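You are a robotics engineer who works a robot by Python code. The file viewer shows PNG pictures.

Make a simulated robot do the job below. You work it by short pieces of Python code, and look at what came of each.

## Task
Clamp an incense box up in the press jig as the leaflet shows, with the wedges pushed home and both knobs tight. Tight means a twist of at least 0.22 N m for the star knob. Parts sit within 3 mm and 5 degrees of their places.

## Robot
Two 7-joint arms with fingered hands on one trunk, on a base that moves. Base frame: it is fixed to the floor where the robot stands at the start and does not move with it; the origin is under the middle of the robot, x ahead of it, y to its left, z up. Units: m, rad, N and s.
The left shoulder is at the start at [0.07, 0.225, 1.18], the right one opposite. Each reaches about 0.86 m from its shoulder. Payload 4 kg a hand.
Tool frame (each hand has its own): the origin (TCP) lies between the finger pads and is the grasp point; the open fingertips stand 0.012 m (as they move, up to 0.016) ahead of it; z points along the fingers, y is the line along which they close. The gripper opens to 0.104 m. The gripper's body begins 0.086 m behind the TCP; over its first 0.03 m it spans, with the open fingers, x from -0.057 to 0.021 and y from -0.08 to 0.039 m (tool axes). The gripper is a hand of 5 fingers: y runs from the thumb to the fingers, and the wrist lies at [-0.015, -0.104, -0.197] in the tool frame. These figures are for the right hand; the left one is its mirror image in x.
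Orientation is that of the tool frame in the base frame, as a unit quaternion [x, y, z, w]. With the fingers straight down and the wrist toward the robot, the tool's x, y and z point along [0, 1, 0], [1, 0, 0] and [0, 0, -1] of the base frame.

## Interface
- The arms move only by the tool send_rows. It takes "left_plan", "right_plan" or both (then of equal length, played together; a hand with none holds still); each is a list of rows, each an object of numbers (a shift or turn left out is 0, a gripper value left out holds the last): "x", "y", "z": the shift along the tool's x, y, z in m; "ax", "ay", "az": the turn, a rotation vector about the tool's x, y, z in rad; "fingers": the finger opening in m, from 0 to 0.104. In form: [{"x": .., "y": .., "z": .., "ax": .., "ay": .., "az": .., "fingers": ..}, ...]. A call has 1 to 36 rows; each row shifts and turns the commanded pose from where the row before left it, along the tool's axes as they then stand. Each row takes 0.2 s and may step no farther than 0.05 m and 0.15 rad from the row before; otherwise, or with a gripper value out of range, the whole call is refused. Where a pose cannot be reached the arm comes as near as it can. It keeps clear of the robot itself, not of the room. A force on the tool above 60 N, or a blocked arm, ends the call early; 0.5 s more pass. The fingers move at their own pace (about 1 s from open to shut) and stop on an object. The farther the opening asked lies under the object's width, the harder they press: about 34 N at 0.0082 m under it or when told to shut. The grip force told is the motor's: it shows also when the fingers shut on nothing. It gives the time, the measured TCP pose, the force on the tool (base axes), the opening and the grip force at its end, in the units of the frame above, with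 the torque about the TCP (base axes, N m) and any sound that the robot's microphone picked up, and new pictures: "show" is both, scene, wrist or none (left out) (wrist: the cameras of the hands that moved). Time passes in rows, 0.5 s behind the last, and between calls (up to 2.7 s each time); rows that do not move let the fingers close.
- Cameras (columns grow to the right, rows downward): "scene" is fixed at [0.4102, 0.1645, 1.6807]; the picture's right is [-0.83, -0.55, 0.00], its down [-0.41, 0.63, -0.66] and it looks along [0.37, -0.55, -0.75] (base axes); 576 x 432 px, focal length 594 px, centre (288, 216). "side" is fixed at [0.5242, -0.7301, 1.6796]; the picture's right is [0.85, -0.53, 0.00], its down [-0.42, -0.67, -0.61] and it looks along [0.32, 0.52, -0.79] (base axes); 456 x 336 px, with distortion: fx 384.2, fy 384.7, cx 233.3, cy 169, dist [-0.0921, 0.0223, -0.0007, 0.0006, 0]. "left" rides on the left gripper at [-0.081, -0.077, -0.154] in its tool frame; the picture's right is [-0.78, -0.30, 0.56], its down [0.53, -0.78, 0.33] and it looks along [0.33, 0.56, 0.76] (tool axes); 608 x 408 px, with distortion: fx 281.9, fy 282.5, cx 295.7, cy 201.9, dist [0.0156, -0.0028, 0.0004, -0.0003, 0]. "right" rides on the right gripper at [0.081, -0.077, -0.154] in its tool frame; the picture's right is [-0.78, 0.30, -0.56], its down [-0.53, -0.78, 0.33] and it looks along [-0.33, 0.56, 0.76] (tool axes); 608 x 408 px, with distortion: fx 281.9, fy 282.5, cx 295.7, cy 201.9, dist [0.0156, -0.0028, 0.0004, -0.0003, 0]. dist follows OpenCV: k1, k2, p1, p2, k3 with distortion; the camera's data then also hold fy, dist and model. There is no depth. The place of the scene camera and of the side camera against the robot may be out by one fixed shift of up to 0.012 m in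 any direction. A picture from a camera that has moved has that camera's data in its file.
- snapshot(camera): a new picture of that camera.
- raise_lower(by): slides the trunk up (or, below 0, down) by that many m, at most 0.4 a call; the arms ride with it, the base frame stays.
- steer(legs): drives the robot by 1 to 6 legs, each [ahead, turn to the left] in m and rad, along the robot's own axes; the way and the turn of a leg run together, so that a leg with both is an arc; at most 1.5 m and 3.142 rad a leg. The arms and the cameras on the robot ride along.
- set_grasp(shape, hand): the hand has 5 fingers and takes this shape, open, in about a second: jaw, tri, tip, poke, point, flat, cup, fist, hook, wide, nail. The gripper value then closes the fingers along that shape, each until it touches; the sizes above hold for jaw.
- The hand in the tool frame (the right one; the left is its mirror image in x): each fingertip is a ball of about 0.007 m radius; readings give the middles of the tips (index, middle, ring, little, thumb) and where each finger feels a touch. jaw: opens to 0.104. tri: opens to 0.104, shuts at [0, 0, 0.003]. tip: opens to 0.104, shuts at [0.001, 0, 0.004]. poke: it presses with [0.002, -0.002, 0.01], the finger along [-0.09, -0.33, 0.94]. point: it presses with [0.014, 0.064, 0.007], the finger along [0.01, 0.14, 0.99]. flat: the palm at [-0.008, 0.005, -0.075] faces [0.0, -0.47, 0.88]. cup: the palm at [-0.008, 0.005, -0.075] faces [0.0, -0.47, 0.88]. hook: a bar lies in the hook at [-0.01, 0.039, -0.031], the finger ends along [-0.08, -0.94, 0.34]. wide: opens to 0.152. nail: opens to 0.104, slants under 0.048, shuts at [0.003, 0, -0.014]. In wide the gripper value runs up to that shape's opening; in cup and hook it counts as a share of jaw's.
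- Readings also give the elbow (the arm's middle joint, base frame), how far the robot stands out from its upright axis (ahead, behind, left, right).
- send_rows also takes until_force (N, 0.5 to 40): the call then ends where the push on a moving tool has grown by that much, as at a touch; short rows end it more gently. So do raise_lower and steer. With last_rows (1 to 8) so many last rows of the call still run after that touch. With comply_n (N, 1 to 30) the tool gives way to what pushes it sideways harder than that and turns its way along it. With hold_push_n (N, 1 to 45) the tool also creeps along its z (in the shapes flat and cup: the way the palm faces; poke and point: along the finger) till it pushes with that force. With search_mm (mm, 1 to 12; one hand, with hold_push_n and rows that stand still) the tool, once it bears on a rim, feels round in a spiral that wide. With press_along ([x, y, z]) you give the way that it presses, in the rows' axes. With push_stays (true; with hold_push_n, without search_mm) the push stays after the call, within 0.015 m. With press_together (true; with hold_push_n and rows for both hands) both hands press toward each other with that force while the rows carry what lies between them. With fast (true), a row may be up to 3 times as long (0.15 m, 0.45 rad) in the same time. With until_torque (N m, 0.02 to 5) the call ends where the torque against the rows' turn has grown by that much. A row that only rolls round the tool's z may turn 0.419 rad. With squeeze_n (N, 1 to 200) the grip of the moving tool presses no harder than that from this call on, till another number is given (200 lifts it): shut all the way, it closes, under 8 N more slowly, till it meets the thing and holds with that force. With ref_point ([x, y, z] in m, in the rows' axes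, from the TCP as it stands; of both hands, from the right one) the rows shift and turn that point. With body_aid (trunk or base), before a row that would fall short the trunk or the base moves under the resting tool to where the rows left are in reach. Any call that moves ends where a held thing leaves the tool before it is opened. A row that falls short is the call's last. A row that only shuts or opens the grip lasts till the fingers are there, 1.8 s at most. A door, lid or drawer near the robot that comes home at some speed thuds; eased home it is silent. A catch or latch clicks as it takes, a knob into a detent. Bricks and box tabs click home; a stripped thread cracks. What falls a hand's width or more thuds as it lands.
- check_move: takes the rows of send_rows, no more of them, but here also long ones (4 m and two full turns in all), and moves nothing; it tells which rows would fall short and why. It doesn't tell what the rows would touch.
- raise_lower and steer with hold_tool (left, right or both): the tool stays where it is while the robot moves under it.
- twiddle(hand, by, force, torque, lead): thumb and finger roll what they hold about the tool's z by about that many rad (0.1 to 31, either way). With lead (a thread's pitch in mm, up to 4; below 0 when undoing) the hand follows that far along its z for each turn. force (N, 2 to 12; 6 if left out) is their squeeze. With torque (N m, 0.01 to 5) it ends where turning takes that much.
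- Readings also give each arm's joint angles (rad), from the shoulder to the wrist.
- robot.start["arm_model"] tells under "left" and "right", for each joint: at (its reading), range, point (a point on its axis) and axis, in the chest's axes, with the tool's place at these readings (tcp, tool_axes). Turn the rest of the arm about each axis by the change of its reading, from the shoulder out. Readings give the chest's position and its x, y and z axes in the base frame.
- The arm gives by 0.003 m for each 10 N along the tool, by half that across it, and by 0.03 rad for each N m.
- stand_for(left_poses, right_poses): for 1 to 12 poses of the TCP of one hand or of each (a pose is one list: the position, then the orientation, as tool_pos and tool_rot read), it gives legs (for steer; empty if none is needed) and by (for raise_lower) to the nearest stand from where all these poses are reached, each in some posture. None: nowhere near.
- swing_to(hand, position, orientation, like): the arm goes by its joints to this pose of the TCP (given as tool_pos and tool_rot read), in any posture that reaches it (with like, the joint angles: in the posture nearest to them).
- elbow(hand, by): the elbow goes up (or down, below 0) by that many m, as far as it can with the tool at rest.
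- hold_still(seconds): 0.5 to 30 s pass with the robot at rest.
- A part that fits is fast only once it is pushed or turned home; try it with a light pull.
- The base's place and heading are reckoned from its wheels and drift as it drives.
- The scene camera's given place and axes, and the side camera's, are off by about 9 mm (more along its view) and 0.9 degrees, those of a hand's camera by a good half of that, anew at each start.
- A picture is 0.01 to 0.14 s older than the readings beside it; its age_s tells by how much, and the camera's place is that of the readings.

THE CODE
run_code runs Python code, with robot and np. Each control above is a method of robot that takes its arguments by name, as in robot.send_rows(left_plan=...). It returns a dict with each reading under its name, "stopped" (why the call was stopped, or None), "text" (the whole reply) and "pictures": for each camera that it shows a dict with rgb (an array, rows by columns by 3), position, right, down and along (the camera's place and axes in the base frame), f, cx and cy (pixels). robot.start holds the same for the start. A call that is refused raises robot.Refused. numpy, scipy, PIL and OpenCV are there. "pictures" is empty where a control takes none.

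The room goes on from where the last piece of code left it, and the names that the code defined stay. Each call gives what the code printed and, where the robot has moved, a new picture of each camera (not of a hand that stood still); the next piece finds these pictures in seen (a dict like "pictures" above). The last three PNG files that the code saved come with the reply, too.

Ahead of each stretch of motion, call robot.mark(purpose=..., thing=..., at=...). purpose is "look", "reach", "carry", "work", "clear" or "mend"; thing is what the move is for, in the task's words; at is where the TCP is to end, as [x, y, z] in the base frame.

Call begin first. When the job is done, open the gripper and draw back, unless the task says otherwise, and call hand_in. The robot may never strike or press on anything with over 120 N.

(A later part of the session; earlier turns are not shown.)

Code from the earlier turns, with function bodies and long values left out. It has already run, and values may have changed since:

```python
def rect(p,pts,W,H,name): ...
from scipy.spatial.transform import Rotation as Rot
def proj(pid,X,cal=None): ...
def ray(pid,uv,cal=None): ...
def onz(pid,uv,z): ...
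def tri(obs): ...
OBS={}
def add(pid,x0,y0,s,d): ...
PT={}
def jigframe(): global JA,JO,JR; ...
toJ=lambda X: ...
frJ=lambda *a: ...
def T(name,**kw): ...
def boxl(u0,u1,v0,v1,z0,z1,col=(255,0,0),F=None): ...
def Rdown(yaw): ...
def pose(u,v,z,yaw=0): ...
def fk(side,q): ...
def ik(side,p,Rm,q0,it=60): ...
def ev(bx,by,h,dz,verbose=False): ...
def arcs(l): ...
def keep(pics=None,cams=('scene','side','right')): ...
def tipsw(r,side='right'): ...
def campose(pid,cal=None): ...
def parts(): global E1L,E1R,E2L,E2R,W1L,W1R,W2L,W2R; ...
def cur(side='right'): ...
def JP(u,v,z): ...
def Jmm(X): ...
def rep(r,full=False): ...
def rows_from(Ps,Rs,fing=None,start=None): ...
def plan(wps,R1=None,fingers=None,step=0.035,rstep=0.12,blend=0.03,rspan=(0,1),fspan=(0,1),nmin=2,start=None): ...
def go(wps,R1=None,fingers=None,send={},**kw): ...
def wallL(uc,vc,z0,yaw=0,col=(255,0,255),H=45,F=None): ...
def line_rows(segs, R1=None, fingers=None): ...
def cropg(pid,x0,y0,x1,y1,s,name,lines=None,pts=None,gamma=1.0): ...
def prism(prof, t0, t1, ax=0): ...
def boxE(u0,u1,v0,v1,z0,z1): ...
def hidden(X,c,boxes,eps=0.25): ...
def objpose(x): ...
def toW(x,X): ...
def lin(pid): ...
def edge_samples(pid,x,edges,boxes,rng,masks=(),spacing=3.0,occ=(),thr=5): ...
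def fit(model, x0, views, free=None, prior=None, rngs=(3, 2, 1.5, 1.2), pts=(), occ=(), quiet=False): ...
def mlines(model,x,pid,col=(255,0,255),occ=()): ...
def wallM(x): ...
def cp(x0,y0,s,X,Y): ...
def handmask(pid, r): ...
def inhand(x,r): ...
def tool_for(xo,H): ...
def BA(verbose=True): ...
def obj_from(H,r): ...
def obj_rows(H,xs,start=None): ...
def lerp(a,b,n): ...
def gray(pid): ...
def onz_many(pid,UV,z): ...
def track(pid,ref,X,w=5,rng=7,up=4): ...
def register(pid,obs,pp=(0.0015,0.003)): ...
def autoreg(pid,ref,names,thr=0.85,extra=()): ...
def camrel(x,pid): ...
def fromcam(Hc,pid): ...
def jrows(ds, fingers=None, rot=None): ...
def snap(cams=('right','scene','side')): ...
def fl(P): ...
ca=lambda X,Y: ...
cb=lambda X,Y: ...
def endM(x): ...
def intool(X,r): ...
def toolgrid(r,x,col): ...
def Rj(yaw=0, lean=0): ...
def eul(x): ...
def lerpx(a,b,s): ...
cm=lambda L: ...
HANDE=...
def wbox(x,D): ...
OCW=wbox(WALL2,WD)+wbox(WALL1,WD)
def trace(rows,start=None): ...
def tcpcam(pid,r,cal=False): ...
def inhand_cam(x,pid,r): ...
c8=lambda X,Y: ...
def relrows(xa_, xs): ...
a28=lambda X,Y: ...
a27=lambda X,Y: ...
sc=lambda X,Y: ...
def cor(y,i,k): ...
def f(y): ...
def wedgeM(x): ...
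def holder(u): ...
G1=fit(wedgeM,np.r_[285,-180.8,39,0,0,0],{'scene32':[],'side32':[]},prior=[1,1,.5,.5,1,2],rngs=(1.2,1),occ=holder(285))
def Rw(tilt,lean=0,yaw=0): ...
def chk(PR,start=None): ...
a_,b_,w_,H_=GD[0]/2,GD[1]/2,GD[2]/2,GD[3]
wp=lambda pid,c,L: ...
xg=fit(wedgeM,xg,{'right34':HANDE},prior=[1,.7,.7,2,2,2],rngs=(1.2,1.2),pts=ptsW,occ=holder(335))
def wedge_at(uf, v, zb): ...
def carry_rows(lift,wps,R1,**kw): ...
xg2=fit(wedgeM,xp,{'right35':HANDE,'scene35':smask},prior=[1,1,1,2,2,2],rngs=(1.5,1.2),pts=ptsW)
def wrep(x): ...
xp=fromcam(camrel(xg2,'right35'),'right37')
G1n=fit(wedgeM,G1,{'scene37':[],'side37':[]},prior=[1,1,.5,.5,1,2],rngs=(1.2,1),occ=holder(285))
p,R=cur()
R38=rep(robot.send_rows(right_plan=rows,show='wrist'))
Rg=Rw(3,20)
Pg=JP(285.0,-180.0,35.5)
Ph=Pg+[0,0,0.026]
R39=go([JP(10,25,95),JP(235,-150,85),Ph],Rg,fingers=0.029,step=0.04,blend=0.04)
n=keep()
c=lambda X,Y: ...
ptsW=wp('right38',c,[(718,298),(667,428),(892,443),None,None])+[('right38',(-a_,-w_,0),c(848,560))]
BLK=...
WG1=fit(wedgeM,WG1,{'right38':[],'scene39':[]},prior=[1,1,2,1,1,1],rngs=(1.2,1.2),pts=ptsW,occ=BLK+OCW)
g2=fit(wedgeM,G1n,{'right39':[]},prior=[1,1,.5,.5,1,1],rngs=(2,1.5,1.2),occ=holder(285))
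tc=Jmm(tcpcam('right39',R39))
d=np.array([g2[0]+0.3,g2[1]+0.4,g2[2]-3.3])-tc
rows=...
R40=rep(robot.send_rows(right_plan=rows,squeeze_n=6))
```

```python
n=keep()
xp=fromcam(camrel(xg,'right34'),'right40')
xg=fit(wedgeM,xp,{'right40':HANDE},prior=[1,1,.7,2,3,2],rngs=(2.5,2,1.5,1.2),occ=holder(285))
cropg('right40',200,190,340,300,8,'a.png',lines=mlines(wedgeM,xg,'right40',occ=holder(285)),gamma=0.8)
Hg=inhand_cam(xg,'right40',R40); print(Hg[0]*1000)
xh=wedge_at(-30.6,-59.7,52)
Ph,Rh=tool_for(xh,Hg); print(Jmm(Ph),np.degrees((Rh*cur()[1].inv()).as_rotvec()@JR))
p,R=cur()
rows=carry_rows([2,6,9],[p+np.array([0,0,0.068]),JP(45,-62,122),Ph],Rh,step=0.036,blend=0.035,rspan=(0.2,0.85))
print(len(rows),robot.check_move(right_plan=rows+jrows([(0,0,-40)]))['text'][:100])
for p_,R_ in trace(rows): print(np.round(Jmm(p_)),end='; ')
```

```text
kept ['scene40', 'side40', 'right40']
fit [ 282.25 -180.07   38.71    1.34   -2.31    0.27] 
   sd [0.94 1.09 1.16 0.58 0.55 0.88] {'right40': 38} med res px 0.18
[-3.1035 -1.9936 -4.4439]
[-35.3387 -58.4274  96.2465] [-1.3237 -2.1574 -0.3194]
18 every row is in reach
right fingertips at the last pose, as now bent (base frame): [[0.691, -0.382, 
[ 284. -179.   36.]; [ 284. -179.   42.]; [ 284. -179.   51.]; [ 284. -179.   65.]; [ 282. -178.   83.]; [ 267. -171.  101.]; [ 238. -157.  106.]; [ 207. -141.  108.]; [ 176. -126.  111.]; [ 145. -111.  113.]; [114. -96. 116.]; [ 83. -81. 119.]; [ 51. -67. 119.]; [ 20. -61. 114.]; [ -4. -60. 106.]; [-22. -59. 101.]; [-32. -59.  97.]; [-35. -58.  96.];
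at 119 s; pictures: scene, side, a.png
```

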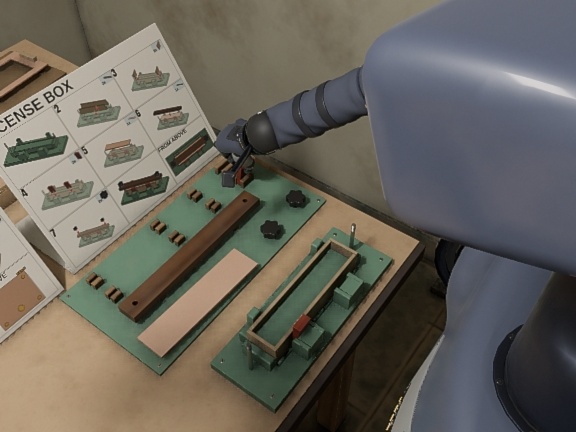

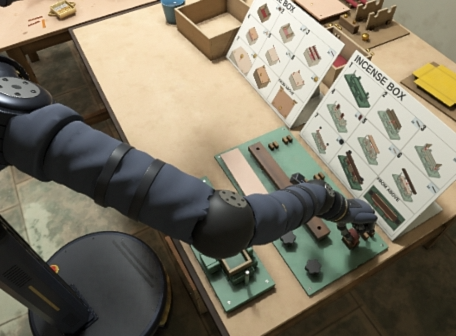

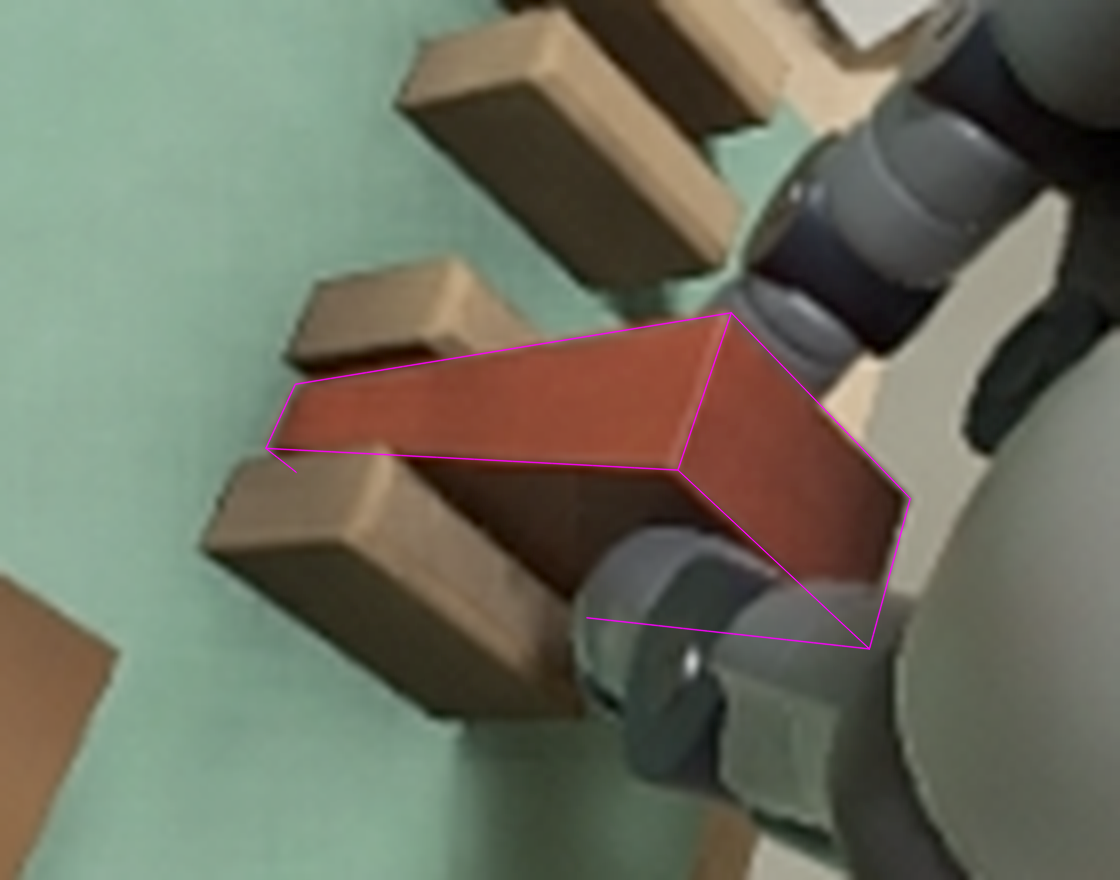

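```python
xg[3]=0.4
Hg=inhand_cam(xg,'right40',R40)
Ph,Rh=tool_for(xh,Hg)
rows=carry_rows([2,6,9],[p+np.array([0,0,0.068]),JP(45,-62,122),Ph],Rh,step=0.036,blend=0.035,rspan=(0.2,0.85))
robot.mark(purpose='carry',thing='second wedge',at=[float(v) for v in Ph-np.array([0,0,0.038])])
R41=rep(robot.send_rows(right_plan=rows))
```

```text
t 123.5 stopped: None | TCP(J) [-36.1 -59.4  98.7] rot(J)deg [-20.28  -5.11  -0.94] F(J) [-0.5  0.2  0.4] T [ 0.01  0.01 -0.02] open 0.0092 gripF 6.0
    right_fingertips: [[0.0009, 0.0103, 0.0034], [-0.0085, -0.0023, -0.0577], [-0.025, -0.004, -0.0652], [-0.0369, -0.0052, -0.0695], [0.0005, -0.0142, 0.0035]]
    right_touch: [[0.0014, 0.0049, 0.0047], -, -, -, [0.0, -0.0085, 0.0017]]
    right_joint angles: [0.649, 1.541, -1.813, 2.443, -0.255, -1.388, 1.751]
    right_elbow: [0.5352, -0.5652, 1.2675]
    right joints allow a turn about the tool's z of: [0.698, -1.047]
    trunk travel left (down, up): [-0.786, 0.154]
at 124 s; pictures: scene, right, side
```

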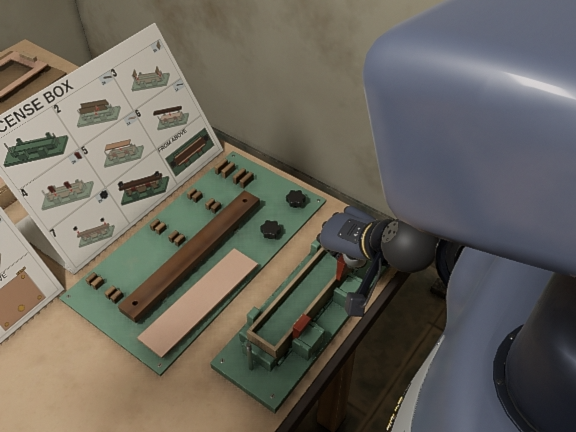

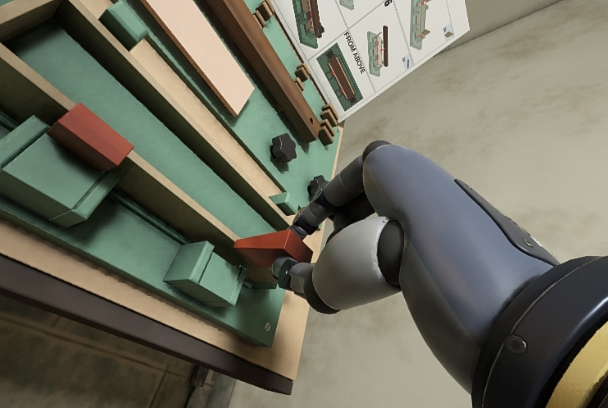

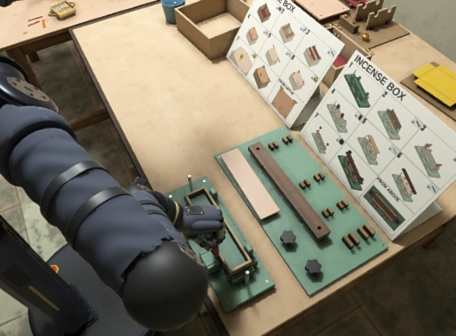

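```python
n=keep()
xp=fromcam(camrel(xg,'right40'),'right41'); print(xp)
names=['J1','J2','J4','SL','BLL','BLR','BRL','BRR','EOT','EOB','RLO','HR']
cropg('right41',155,205,335,375,7,'a.png',pts=[PT[k] for k in names],lines=mlines(wedgeM,xp,'right41'),gamma=0.6)
cropg('right41',0,80,160,240,7,'b.png',pts=[PT[k] for k in names],lines=mlines(wedgeM,WG1,'right41',occ=BLK),gamma=0.6)
cropg('scene41',315,240,375,305,15,'c.png',lines=mlines(wedgeM,xp,'scene41'),pts=[PT[k] for k in names],gamma=0.7)
```

```text
kept ['scene41', 'side41', 'right41']
[-36.7485 -59.7901 102.4498  -0.0215  -4.3023   0.1069]
at 124 s; pictures: a.png, b.png, c.png
```

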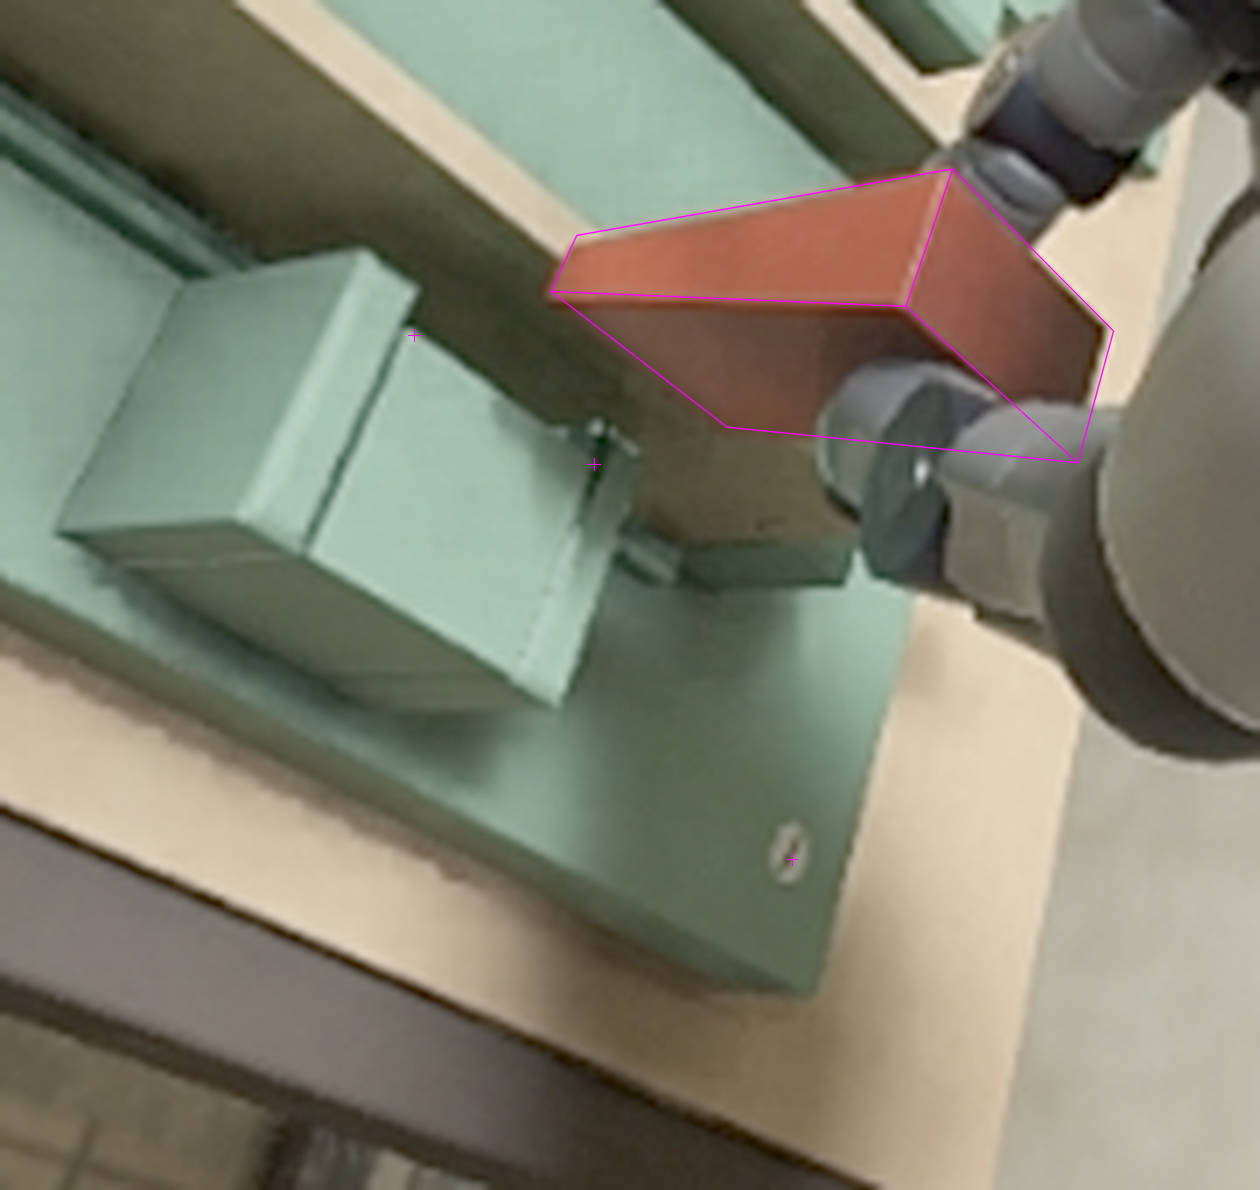

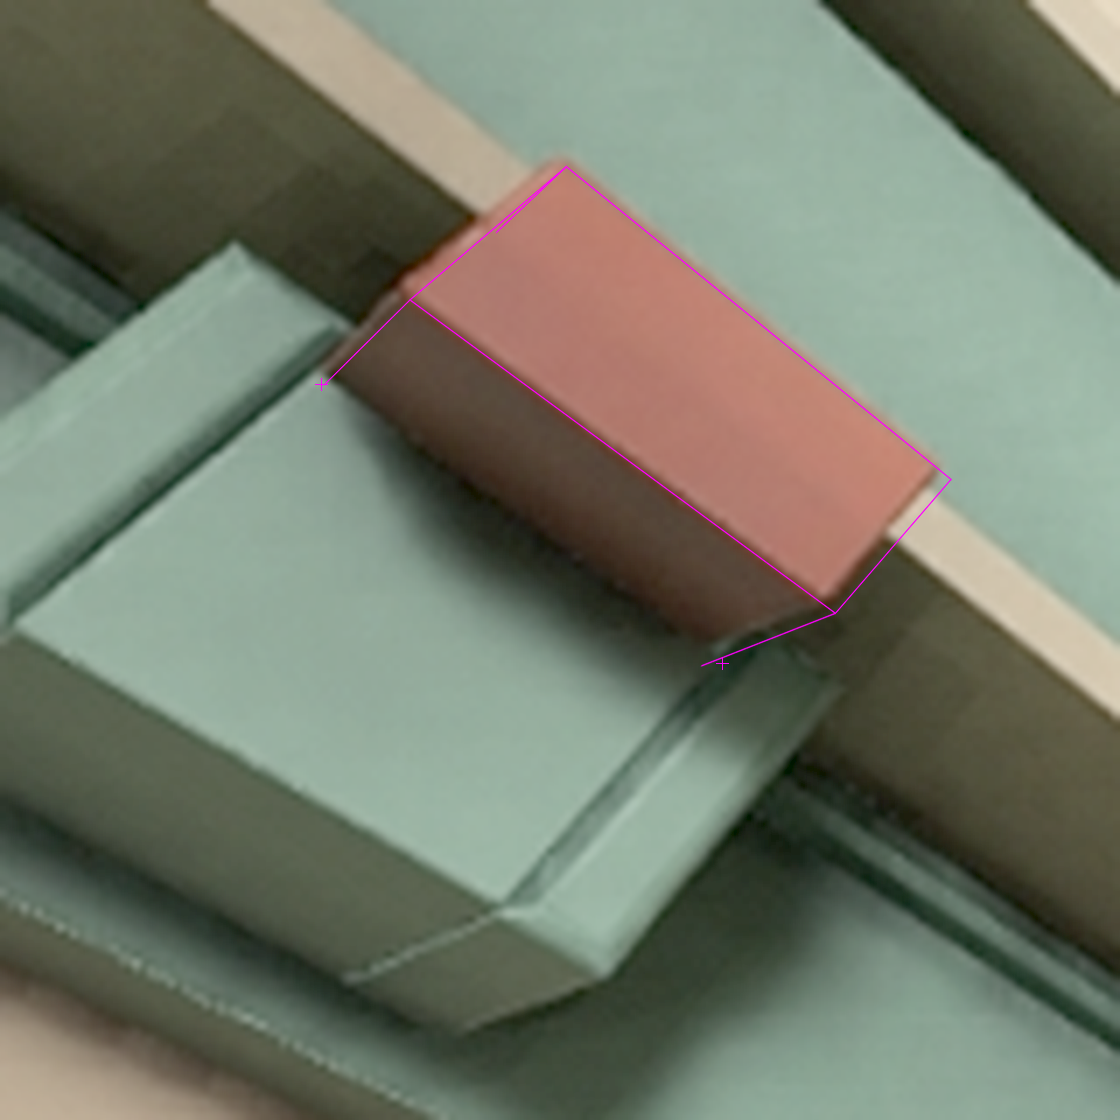

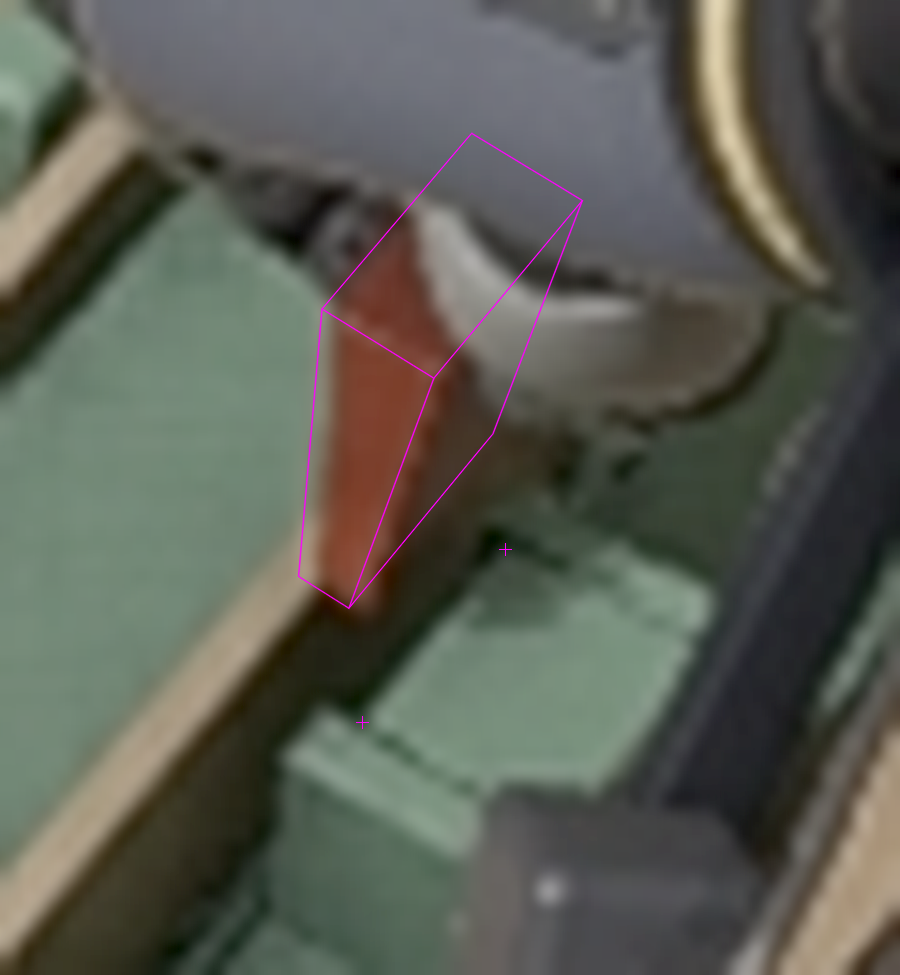

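```python
add('right41',155,205,7,{'BRL':(411,329),'J4':(789,853)})
add('right41',0,80,7,{'BLL':(322,372),'BLR':(710,655)})
tk=track('right41','right29',PT['HR']); print(tk, proj('right41',PT['HR']))
if tk and tk[1]>0.85: OBS['HR']['right41']=tk[0]
BA(False)
print({k:(np.round(Jmm(PT[k]),1).tolist(),round(float(np.linalg.norm(proj('right41',PT[k])[0]-OBS[k]['right41'])),1)) for k in OBS if 'right41' in OBS[k]})
print('tcp',Jmm(tcpcam('right41',R41,True)),Jmm(tcpcam('right41',R41)))
xp=fromcam(camrel(xg,'right40'),'right41'); print(xp)
c=lambda X,Y: cp(155,205,7,X,Y)
ptsW=wp('right41',c,[(950,168),(905,308),(1108,332),(580,240),(552,297)])+[('right41',(-b_,-w_,-H_),c(730,428))]
ptsW+=[('scene41',(-b_,w_,-H_),cp(315,240,15,363,618)),('scene41',(b_,w_,-H_),cp(315,240,15,318,588)),('scene41',(a_,w_,0),cp(315,240,15,335,305))]
smask=[[cp(315,240,15,a,b).tolist() for a,b in [(290,270),(340,290),(400,230),(450,370),(520,450),(900,400),(900,0),(200,0)]]]
xg2=fit(wedgeM,xp,{'right41':HANDE,'scene41':smask},prior=[1,1,1,2,2,2],rngs=(1.5,1.2),pts=ptsW); wrep(xg2)
cropg('right41',155,205,335,375,7,'b.png',pts=[PT[k] for k in names],lines=mlines(wedgeM,xg2,'right41'),gamma=0.6)
cropg('scene41',315,240,375,305,15,'c.png',lines=mlines(wedgeM,xg2,'scene41'),pts=[PT[k] for k in names],gamma=0.7)
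for nm,uv,z in [('L cheek top in front',c(418,288),33.6),('R cheek top in front',c(612,425),33.6),('R cheek out front',c(640,453),31.6),('L cheek out front',c(360,248),31.6),('L back',c(237,518),31.6),('R back',c(557,705),31.6)]:
    print(nm,np.round(Jmm(onz('right41',uv,JP(0,0,z)[2])),1))
```

```text
(array([311.5469, 120.9434]), 0.9637138247489929) [[311.7969 121.4434]]
JO [ 0.7168 -0.3235  0.7983] JA -2.185477729532561 cost 108.88324971217929
{'J4': ([-55.8, -164.8, -0.0], 0.1), 'HR': ([227.7, -117.6, 20.3], 0.0), 'BLL': ([-39.8, 75.3, 33.5], 0.5), 'BLR': ([-39.8, 45.0, 33.5], 0.9), 'BRL': ([-39.7, -44.7, 33.5], 0.1)}
tcp [-35.1252 -58.6601  97.3183] [-34.6752 -58.215   97.0113]
[-37.2189 -60.2622 102.7772  -0.0433  -4.2798   0.1155]
fit [-37.27 -60.43 102.81  -0.48  -3.64   0.14] 
   sd [0.37 0.48 0.5  0.3  0.26 0.41] {'right41': 47, 'scene41': 13} med res px 0.16
bottom corners [[-30.8, -45.8, 53.7], [-30.7, -75.8, 54.0], [-37.6, -45.9, 53.3], [-37.5, -75.8, 53.5]] top far [[-30.1, -45.4, 103.1], [-30.0, -75.4, 103.4]]
L cheek top in front [-35.4 -43.3  33.6]
R cheek top in front [-34.9 -76.   33.6]
R cheek out front [-34.6 -83.4  31.6]
L cheek out front [-34.6 -35.9  31.6]
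L back [-65.4 -36.5  31.6]
R back [-65.2 -84.2  31.6]
at 124 s; pictures: b.png, c.png
```

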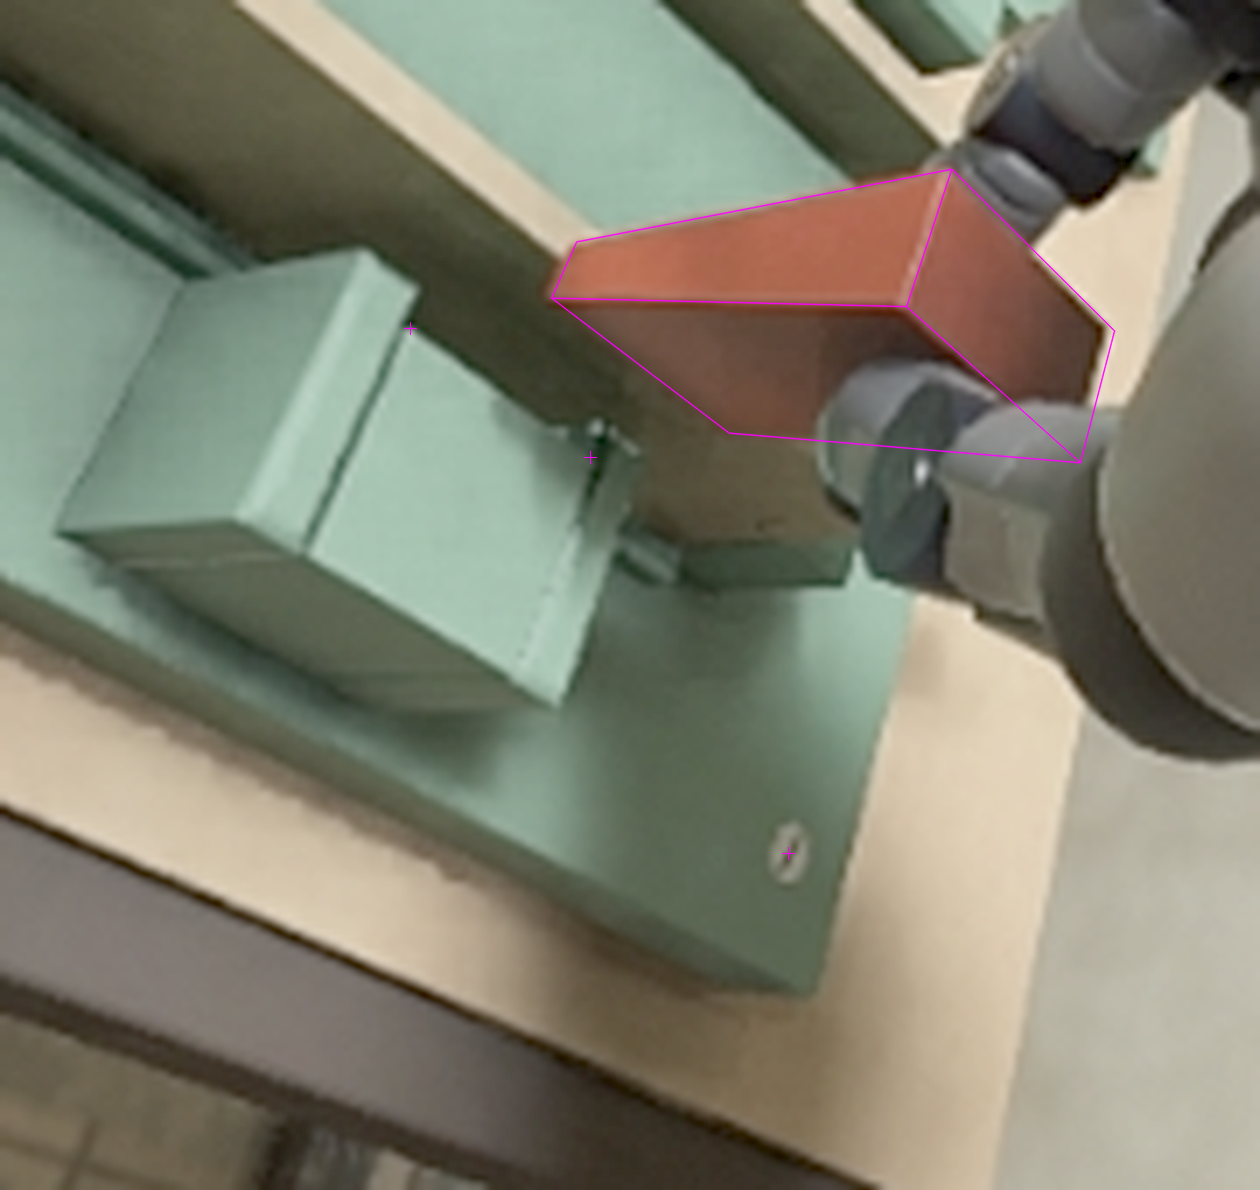

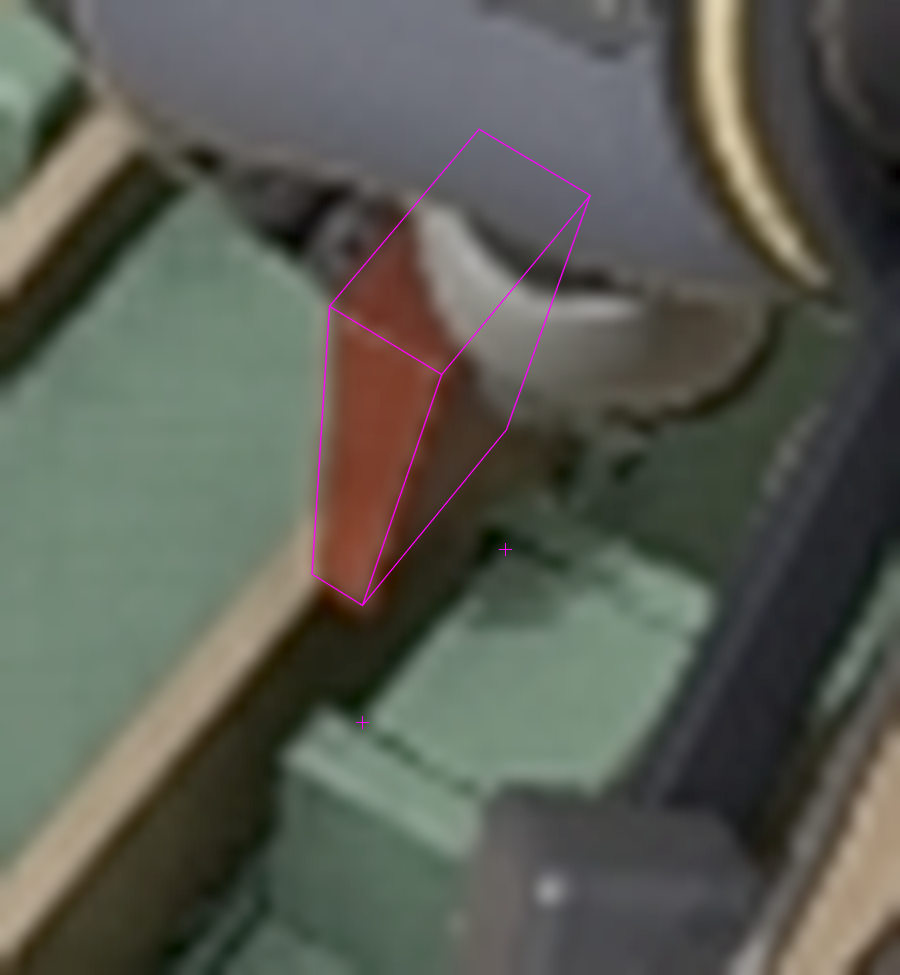

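```python
xt=wedge_at(-30.3,-60.0,37.0)
xs=[]
for s_,z in [(0.6,100.5),(1,96.5),(1,92),(1,88.5),(1,xt[2])]:
    q=lerpx(xg2,xt,s_); q[2]=z; xs.append(q)
R42=rep(robot.send_rows(right_plan=relrows(xg2,xs),until_force=3,show='both'))
n=keep(R42['pictures'])
autoreg('right42','right41',['J4','BLL','BLR','BRL','BRR','HR','K1'],thr=0.85)
xp=fromcam(camrel(xg2,'right41'),'right42'); print(xp); wrep(xp)
cropg('right42',170,215,320,325,8,'a.png',pts=[PT[k] for k in names],lines=mlines(wedgeM,xp,'right42'),gamma=0.6)
cropg('scene42',315,240,375,305,15,'c.png',lines=mlines(wedgeM,xp,'scene42'),pts=[PT[k] for k in names],gamma=0.7)
```

```text
t 125.0 stopped: None | TCP(J) [-35.3 -56.9  81.8] rot(J)deg [-19.77  -5.75  -1.18] F(J) [-0.4 -0.1 -0.7] T [-0.019 -0.021  0.02 ] open 0.0092 gripF 5.6
    right_fingertips: [[0.0009, 0.0103, 0.0034], [-0.0085, -0.0023, -0.0577], [-0.025, -0.004, -0.0652], [-0.0369, -0.0052, -0.0695], [0.0005, -0.0142, 0.0035]]
    right_touch: [[0.0005, 0.0044, 0.0039], -, -, -, [0.0007, -0.0088, 0.0017]]
    right_joint angles: [0.627, 1.501, -1.826, 2.396, -0.29, -1.386, 1.792]
    right_elbow: [0.5405, -0.5596, 1.2568]
    right joints allow a turn about the tool's z of: [0.698, -1.047]
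    trunk travel left (down, up): [-0.789, 0.151]
kept ['scene42', 'right42']
[('J4', 0.95), ('BLL', 0.97), ('BLR', 0.9), ('BRL', 0.99), ('HR', 0.97), ('K1', 0.94)]
reg right42 shift(J,mm) [ 0.3 -0.2  0.1] rot mrad [ 0.6  0.  -0.1] res [0.  0.2 0.4 0.1 0.1 0.2]
[-36.1436 -59.9035  87.2285  -0.0667  -4.2489   0.0223]
bottom corners [[-29.1, -45.0, 38.3], [-29.1, -75.0, 38.3], [-35.9, -45.0, 37.8], [-35.9, -75.0, 37.8]] top far [[-28.9, -44.9, 87.7], [-28.9, -74.9, 87.8]]
at 125 s; pictures: scene, right, side, a.png, c.png
```

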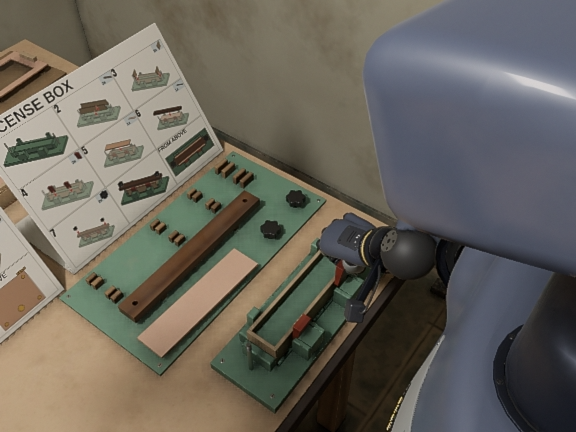

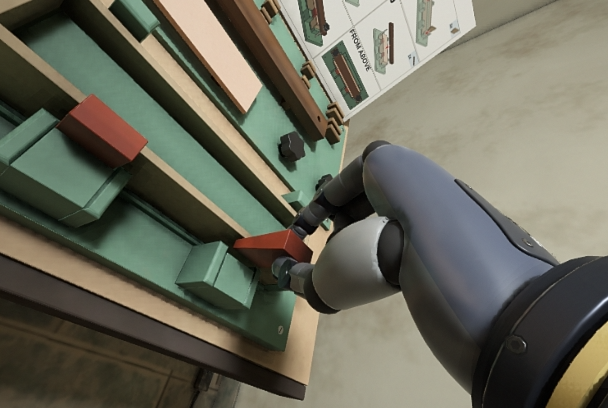

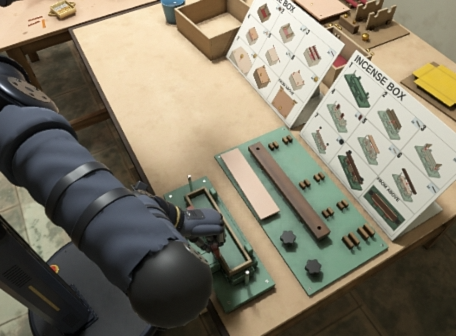

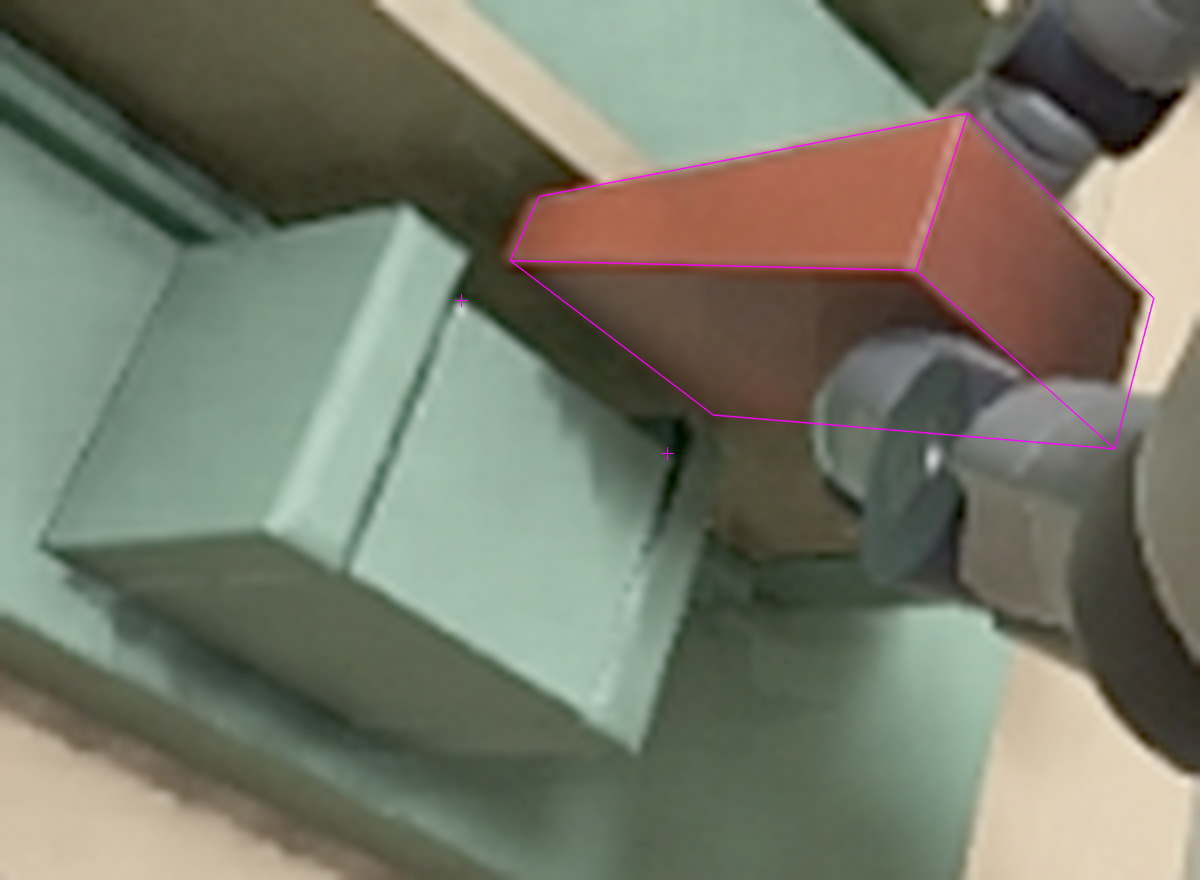

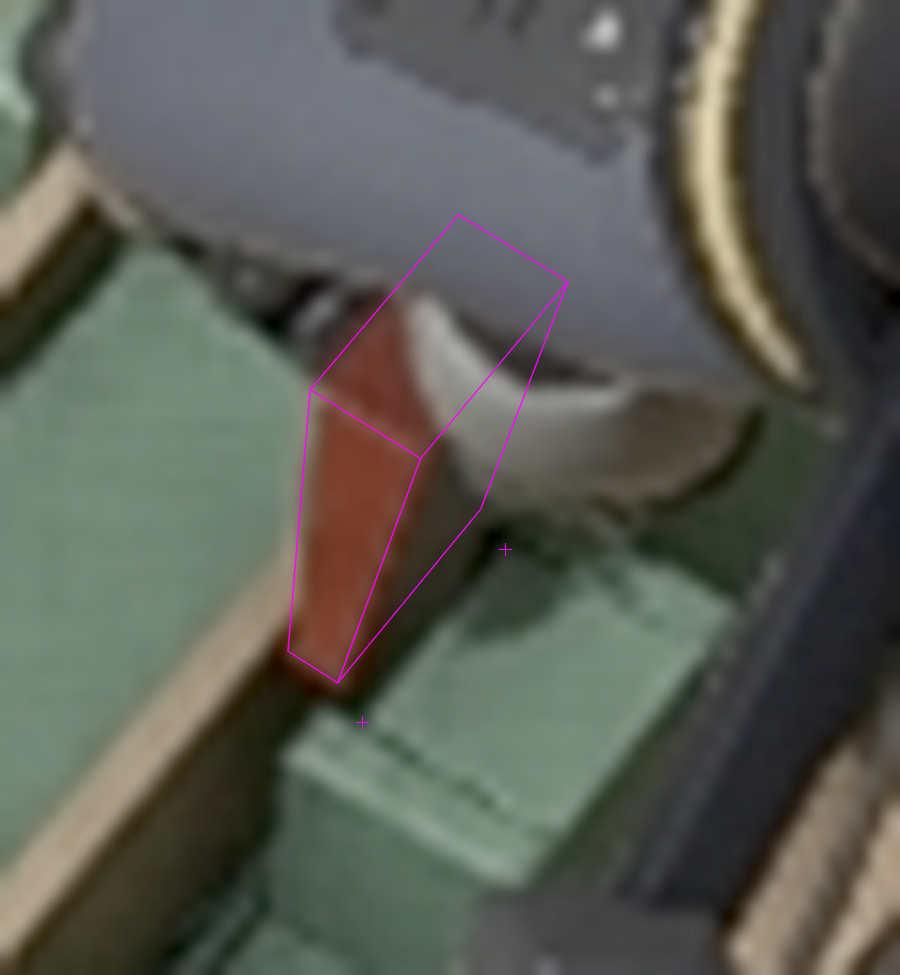

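```python
ds=[(-0.2,-0.1,-1.5),(0,0,-1.5),(0,0,-2),(0,0,-2.5),(0,0,-3),(0,0,-3),(0,0,-3),(0,0,-3),(0,0,-2.5),(0,0,-2)]
R43=rep(robot.send_rows(right_plan=jrows(ds),until_force=2.5,show='wrist'))
n=keep(R43['pictures'])
cropg('right43',190,205,330,315,9,'b.png',gamma=0.6)
```

```text
t 127.4 stopped: None | TCP(J) [-36.7 -58.1  58.3] rot(J)deg [-19.77  -5.75  -1.18] F(J) [0.2 0.3 0.4] T [-0.009 -0.02  -0.03 ] open 0.0092 gripF 5.7
    right_fingertips: [[0.0009, 0.0103, 0.0034], [-0.0085, -0.0023, -0.0577], [-0.025, -0.004, -0.0652], [-0.0369, -0.0052, -0.0695], [0.0005, -0.0142, 0.0035]]
    right_touch: [[0.0009, 0.0056, 0.0045], -, -, -, [0.0005, -0.0094, 0.0021]]
    right_joint angles: [0.595, 1.443, -1.836, 2.327, -0.321, -1.386, 1.834]
    right_elbow: [0.5481, -0.5531, 1.2397]
    right joints allow a turn about the tool's z of: [0.873, -1.047]
    trunk travel left (down, up): [-0.789, 0.151]
kept ['right43']
at 127 s; pictures: scene, right, side, b.png
```

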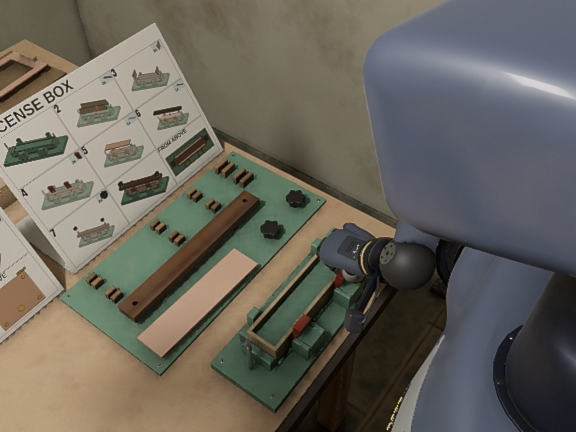

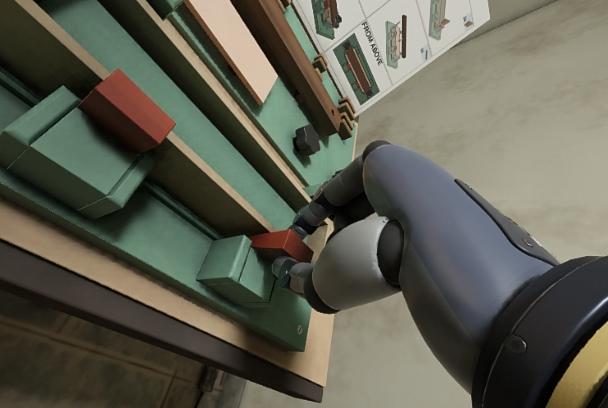

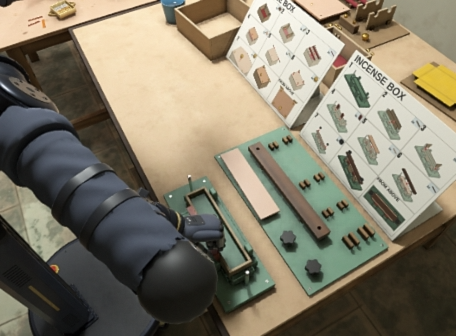

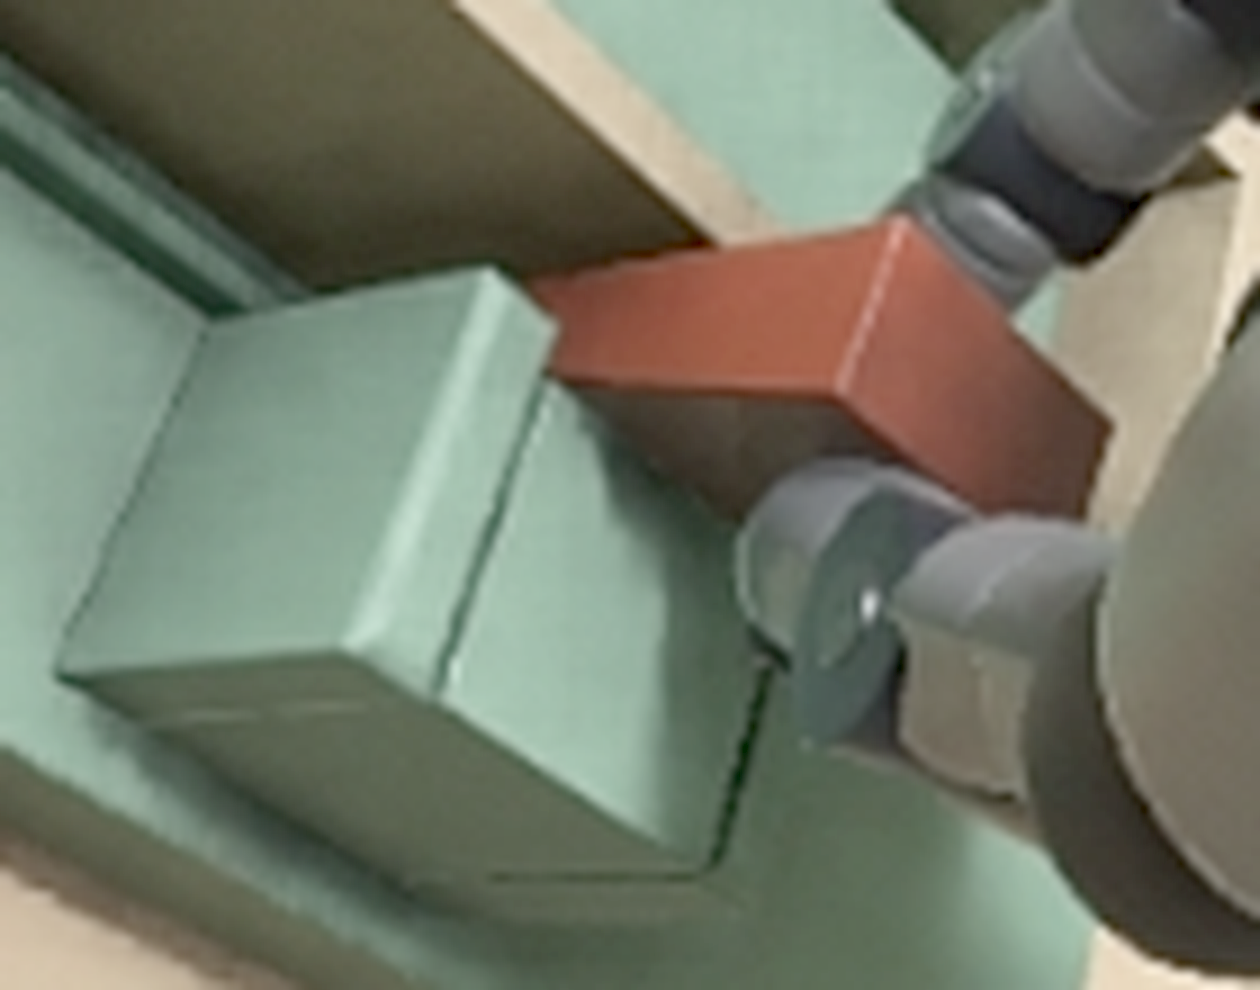

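```python
dF=np.array([-0.09,-0.33,0.94]); dF/=np.linalg.norm(dF); pF=np.array([0.002,-0.002,0.010])
p,R=cur()
def pokepose(P,Rr): return P-Rr.apply(pF),Rr
for yaw in (0,15,30):
 for tilt,lean in [(19,-5),(14,-5),(10,-5),(14,5),(14,12),(10,12),(19,12)]:
    Rr=Rot.from_rotvec([0,0,np.radians(yaw)])*Rw(tilt,lean)
    PR=[(p+[0,0,0.028],R)]+[pokepose(JP(-36,v,z),Rr) for v,z in [(-60,70),(-60,50),(-60,72),(0,75),(60,72),(60,50),(60,80)]]
    print(yaw,tilt,lean,'finger off vertical',round(np.degrees(np.arccos(-Rr.apply(dF)[2]))),chk(PR).split('\n')[0][:130])
```

```text
0 19 -5 finger off vertical 1 every row is in reach
0 14 -5 finger off vertical 5 every row is in reach
0 10 -5 finger off vertical 9 every row is in reach
0 14 5 finger off vertical 11 every row is in reach
0 14 12 finger off vertical 18 every row is in reach
0 10 12 finger off vertical 19 every row is in reach
0 19 12 finger off vertical 16 every row is in reach
15 19 -5 finger off vertical 1 every row is in reach
15 14 -5 finger off vertical 5 every row is in reach
15 10 -5 finger off vertical 9 every row is in reach
15 14 5 finger off vertical 11 every row is in reach
15 14 12 finger off vertical 18 every row is in reach
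15 10 12 finger off vertical 19 every row is in reach
15 19 12 finger off vertical 16 every row is in reach
30 19 -5 finger off vertical 1 every row is in reach
30 14 -5 finger off vertical 5 every row is in reach
30 10 -5 finger off vertical 9 every row is in reach
30 14 5 finger off vertical 11 every row is in reach
30 14 12 finger off vertical 18 every row is in reach
30 10 12 finger off vertical 19 every row is in reach
30 19 12 finger off vertical 16 every row is in reach
at 127 s; pictures: scene, side
```

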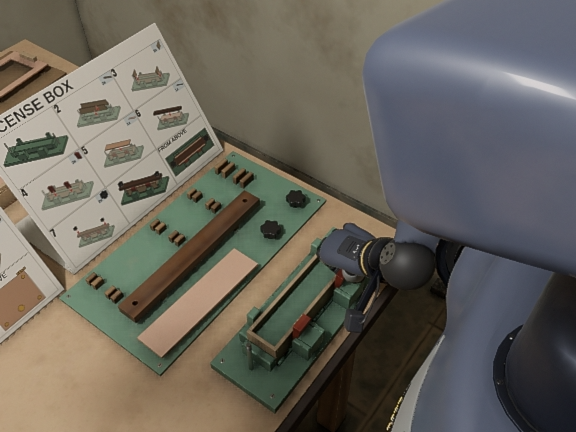

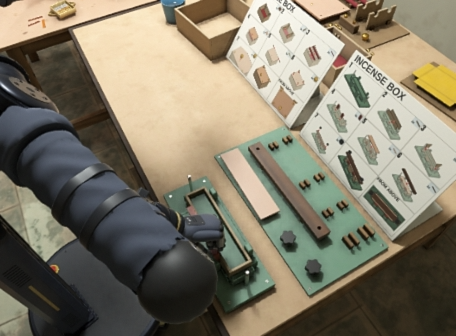

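```python
Rp=Rw(16,-2)
Pp,_=pokepose(JP(-36,-60,76),Rp); print(Jmm(Pp))
p,R=cur()
robot.mark(purpose='clear',thing='second wedge',at=[float(v) for v in Pp])
rv=(R.inv()*Rp).as_rotvec()
Ps=[p+(Pp-p)*np.array([a,a,b]) for a,b in [(0,0.15),(0.1,0.5),(0.4,0.8),(0.75,0.95),(0.95,1),(1,1)]]
Rs=[R*Rot.from_rotvec(rv*s) for s in (0,0.1,0.36,0.66,0.9,1)]
rows=[{'fingers':0.028},{}]+rows_from(Ps,Rs)
r=rep(robot.send_rows(right_plan=rows))
robot.mark(purpose='reach',thing='second wedge',at=[float(v) for v in pokepose(JP(-36,-60,58),Rp)[0]])
R44=rep(robot.set_grasp(shape='poke',hand='right'))
```

```text
[-36.8129 -62.3478  86.0909]
t 130.2 stopped: None | TCP(J) [-34.9 -61.7  86.1] rot(J)deg [  1.69 -16.32   0.14] F(J) [-0.4 -0.1 -0.8] T [-0.001  0.02  -0.03 ] open 0.0299 gripF 0.0
    right_fingertips: [[0.0, 0.0212, 0.0036], [-0.0087, -0.0037, -0.0484], [-0.0254, -0.0081, -0.0556], [-0.0356, -0.008, -0.0634], [-0.0003, -0.0219, 0.0026]]
    right_joint angles: [0.515, 1.67, -1.904, 2.288, -0.866, -1.054, 2.405]
    right_elbow: [0.5084, -0.5712, 1.3033]
    right joints allow a turn about the tool's z of: [1.222, -2.793]
    trunk travel left (down, up): [-0.789, 0.151]
t 131.8 stopped: None | TCP(J) [-34.7 -61.7  86.2] rot(J)deg [  1.61 -16.24   0.14] F(J) [-0.9  0.3  0.6] T [ 0.041 -0.028 -0.02 ] open 0.0 gripF 0.2
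    right_fingertips: [[0.0021, 0.0046, 0.004], [-0.009, -0.003, -0.0443], [-0.0251, -0.0071, -0.049], [-0.0384, -0.0093, -0.055], [0.0117, 0.0012, -0.0367]]
    right_joint angles: [0.515, 1.67, -1.904, 2.288, -0.864, -1.054, 2.403]
    right_elbow: [0.5074, -0.5703, 1.3048]
    trunk travel left (down, up): [-0.789, 0.151]
at 132 s; pictures: scene, right, side
```

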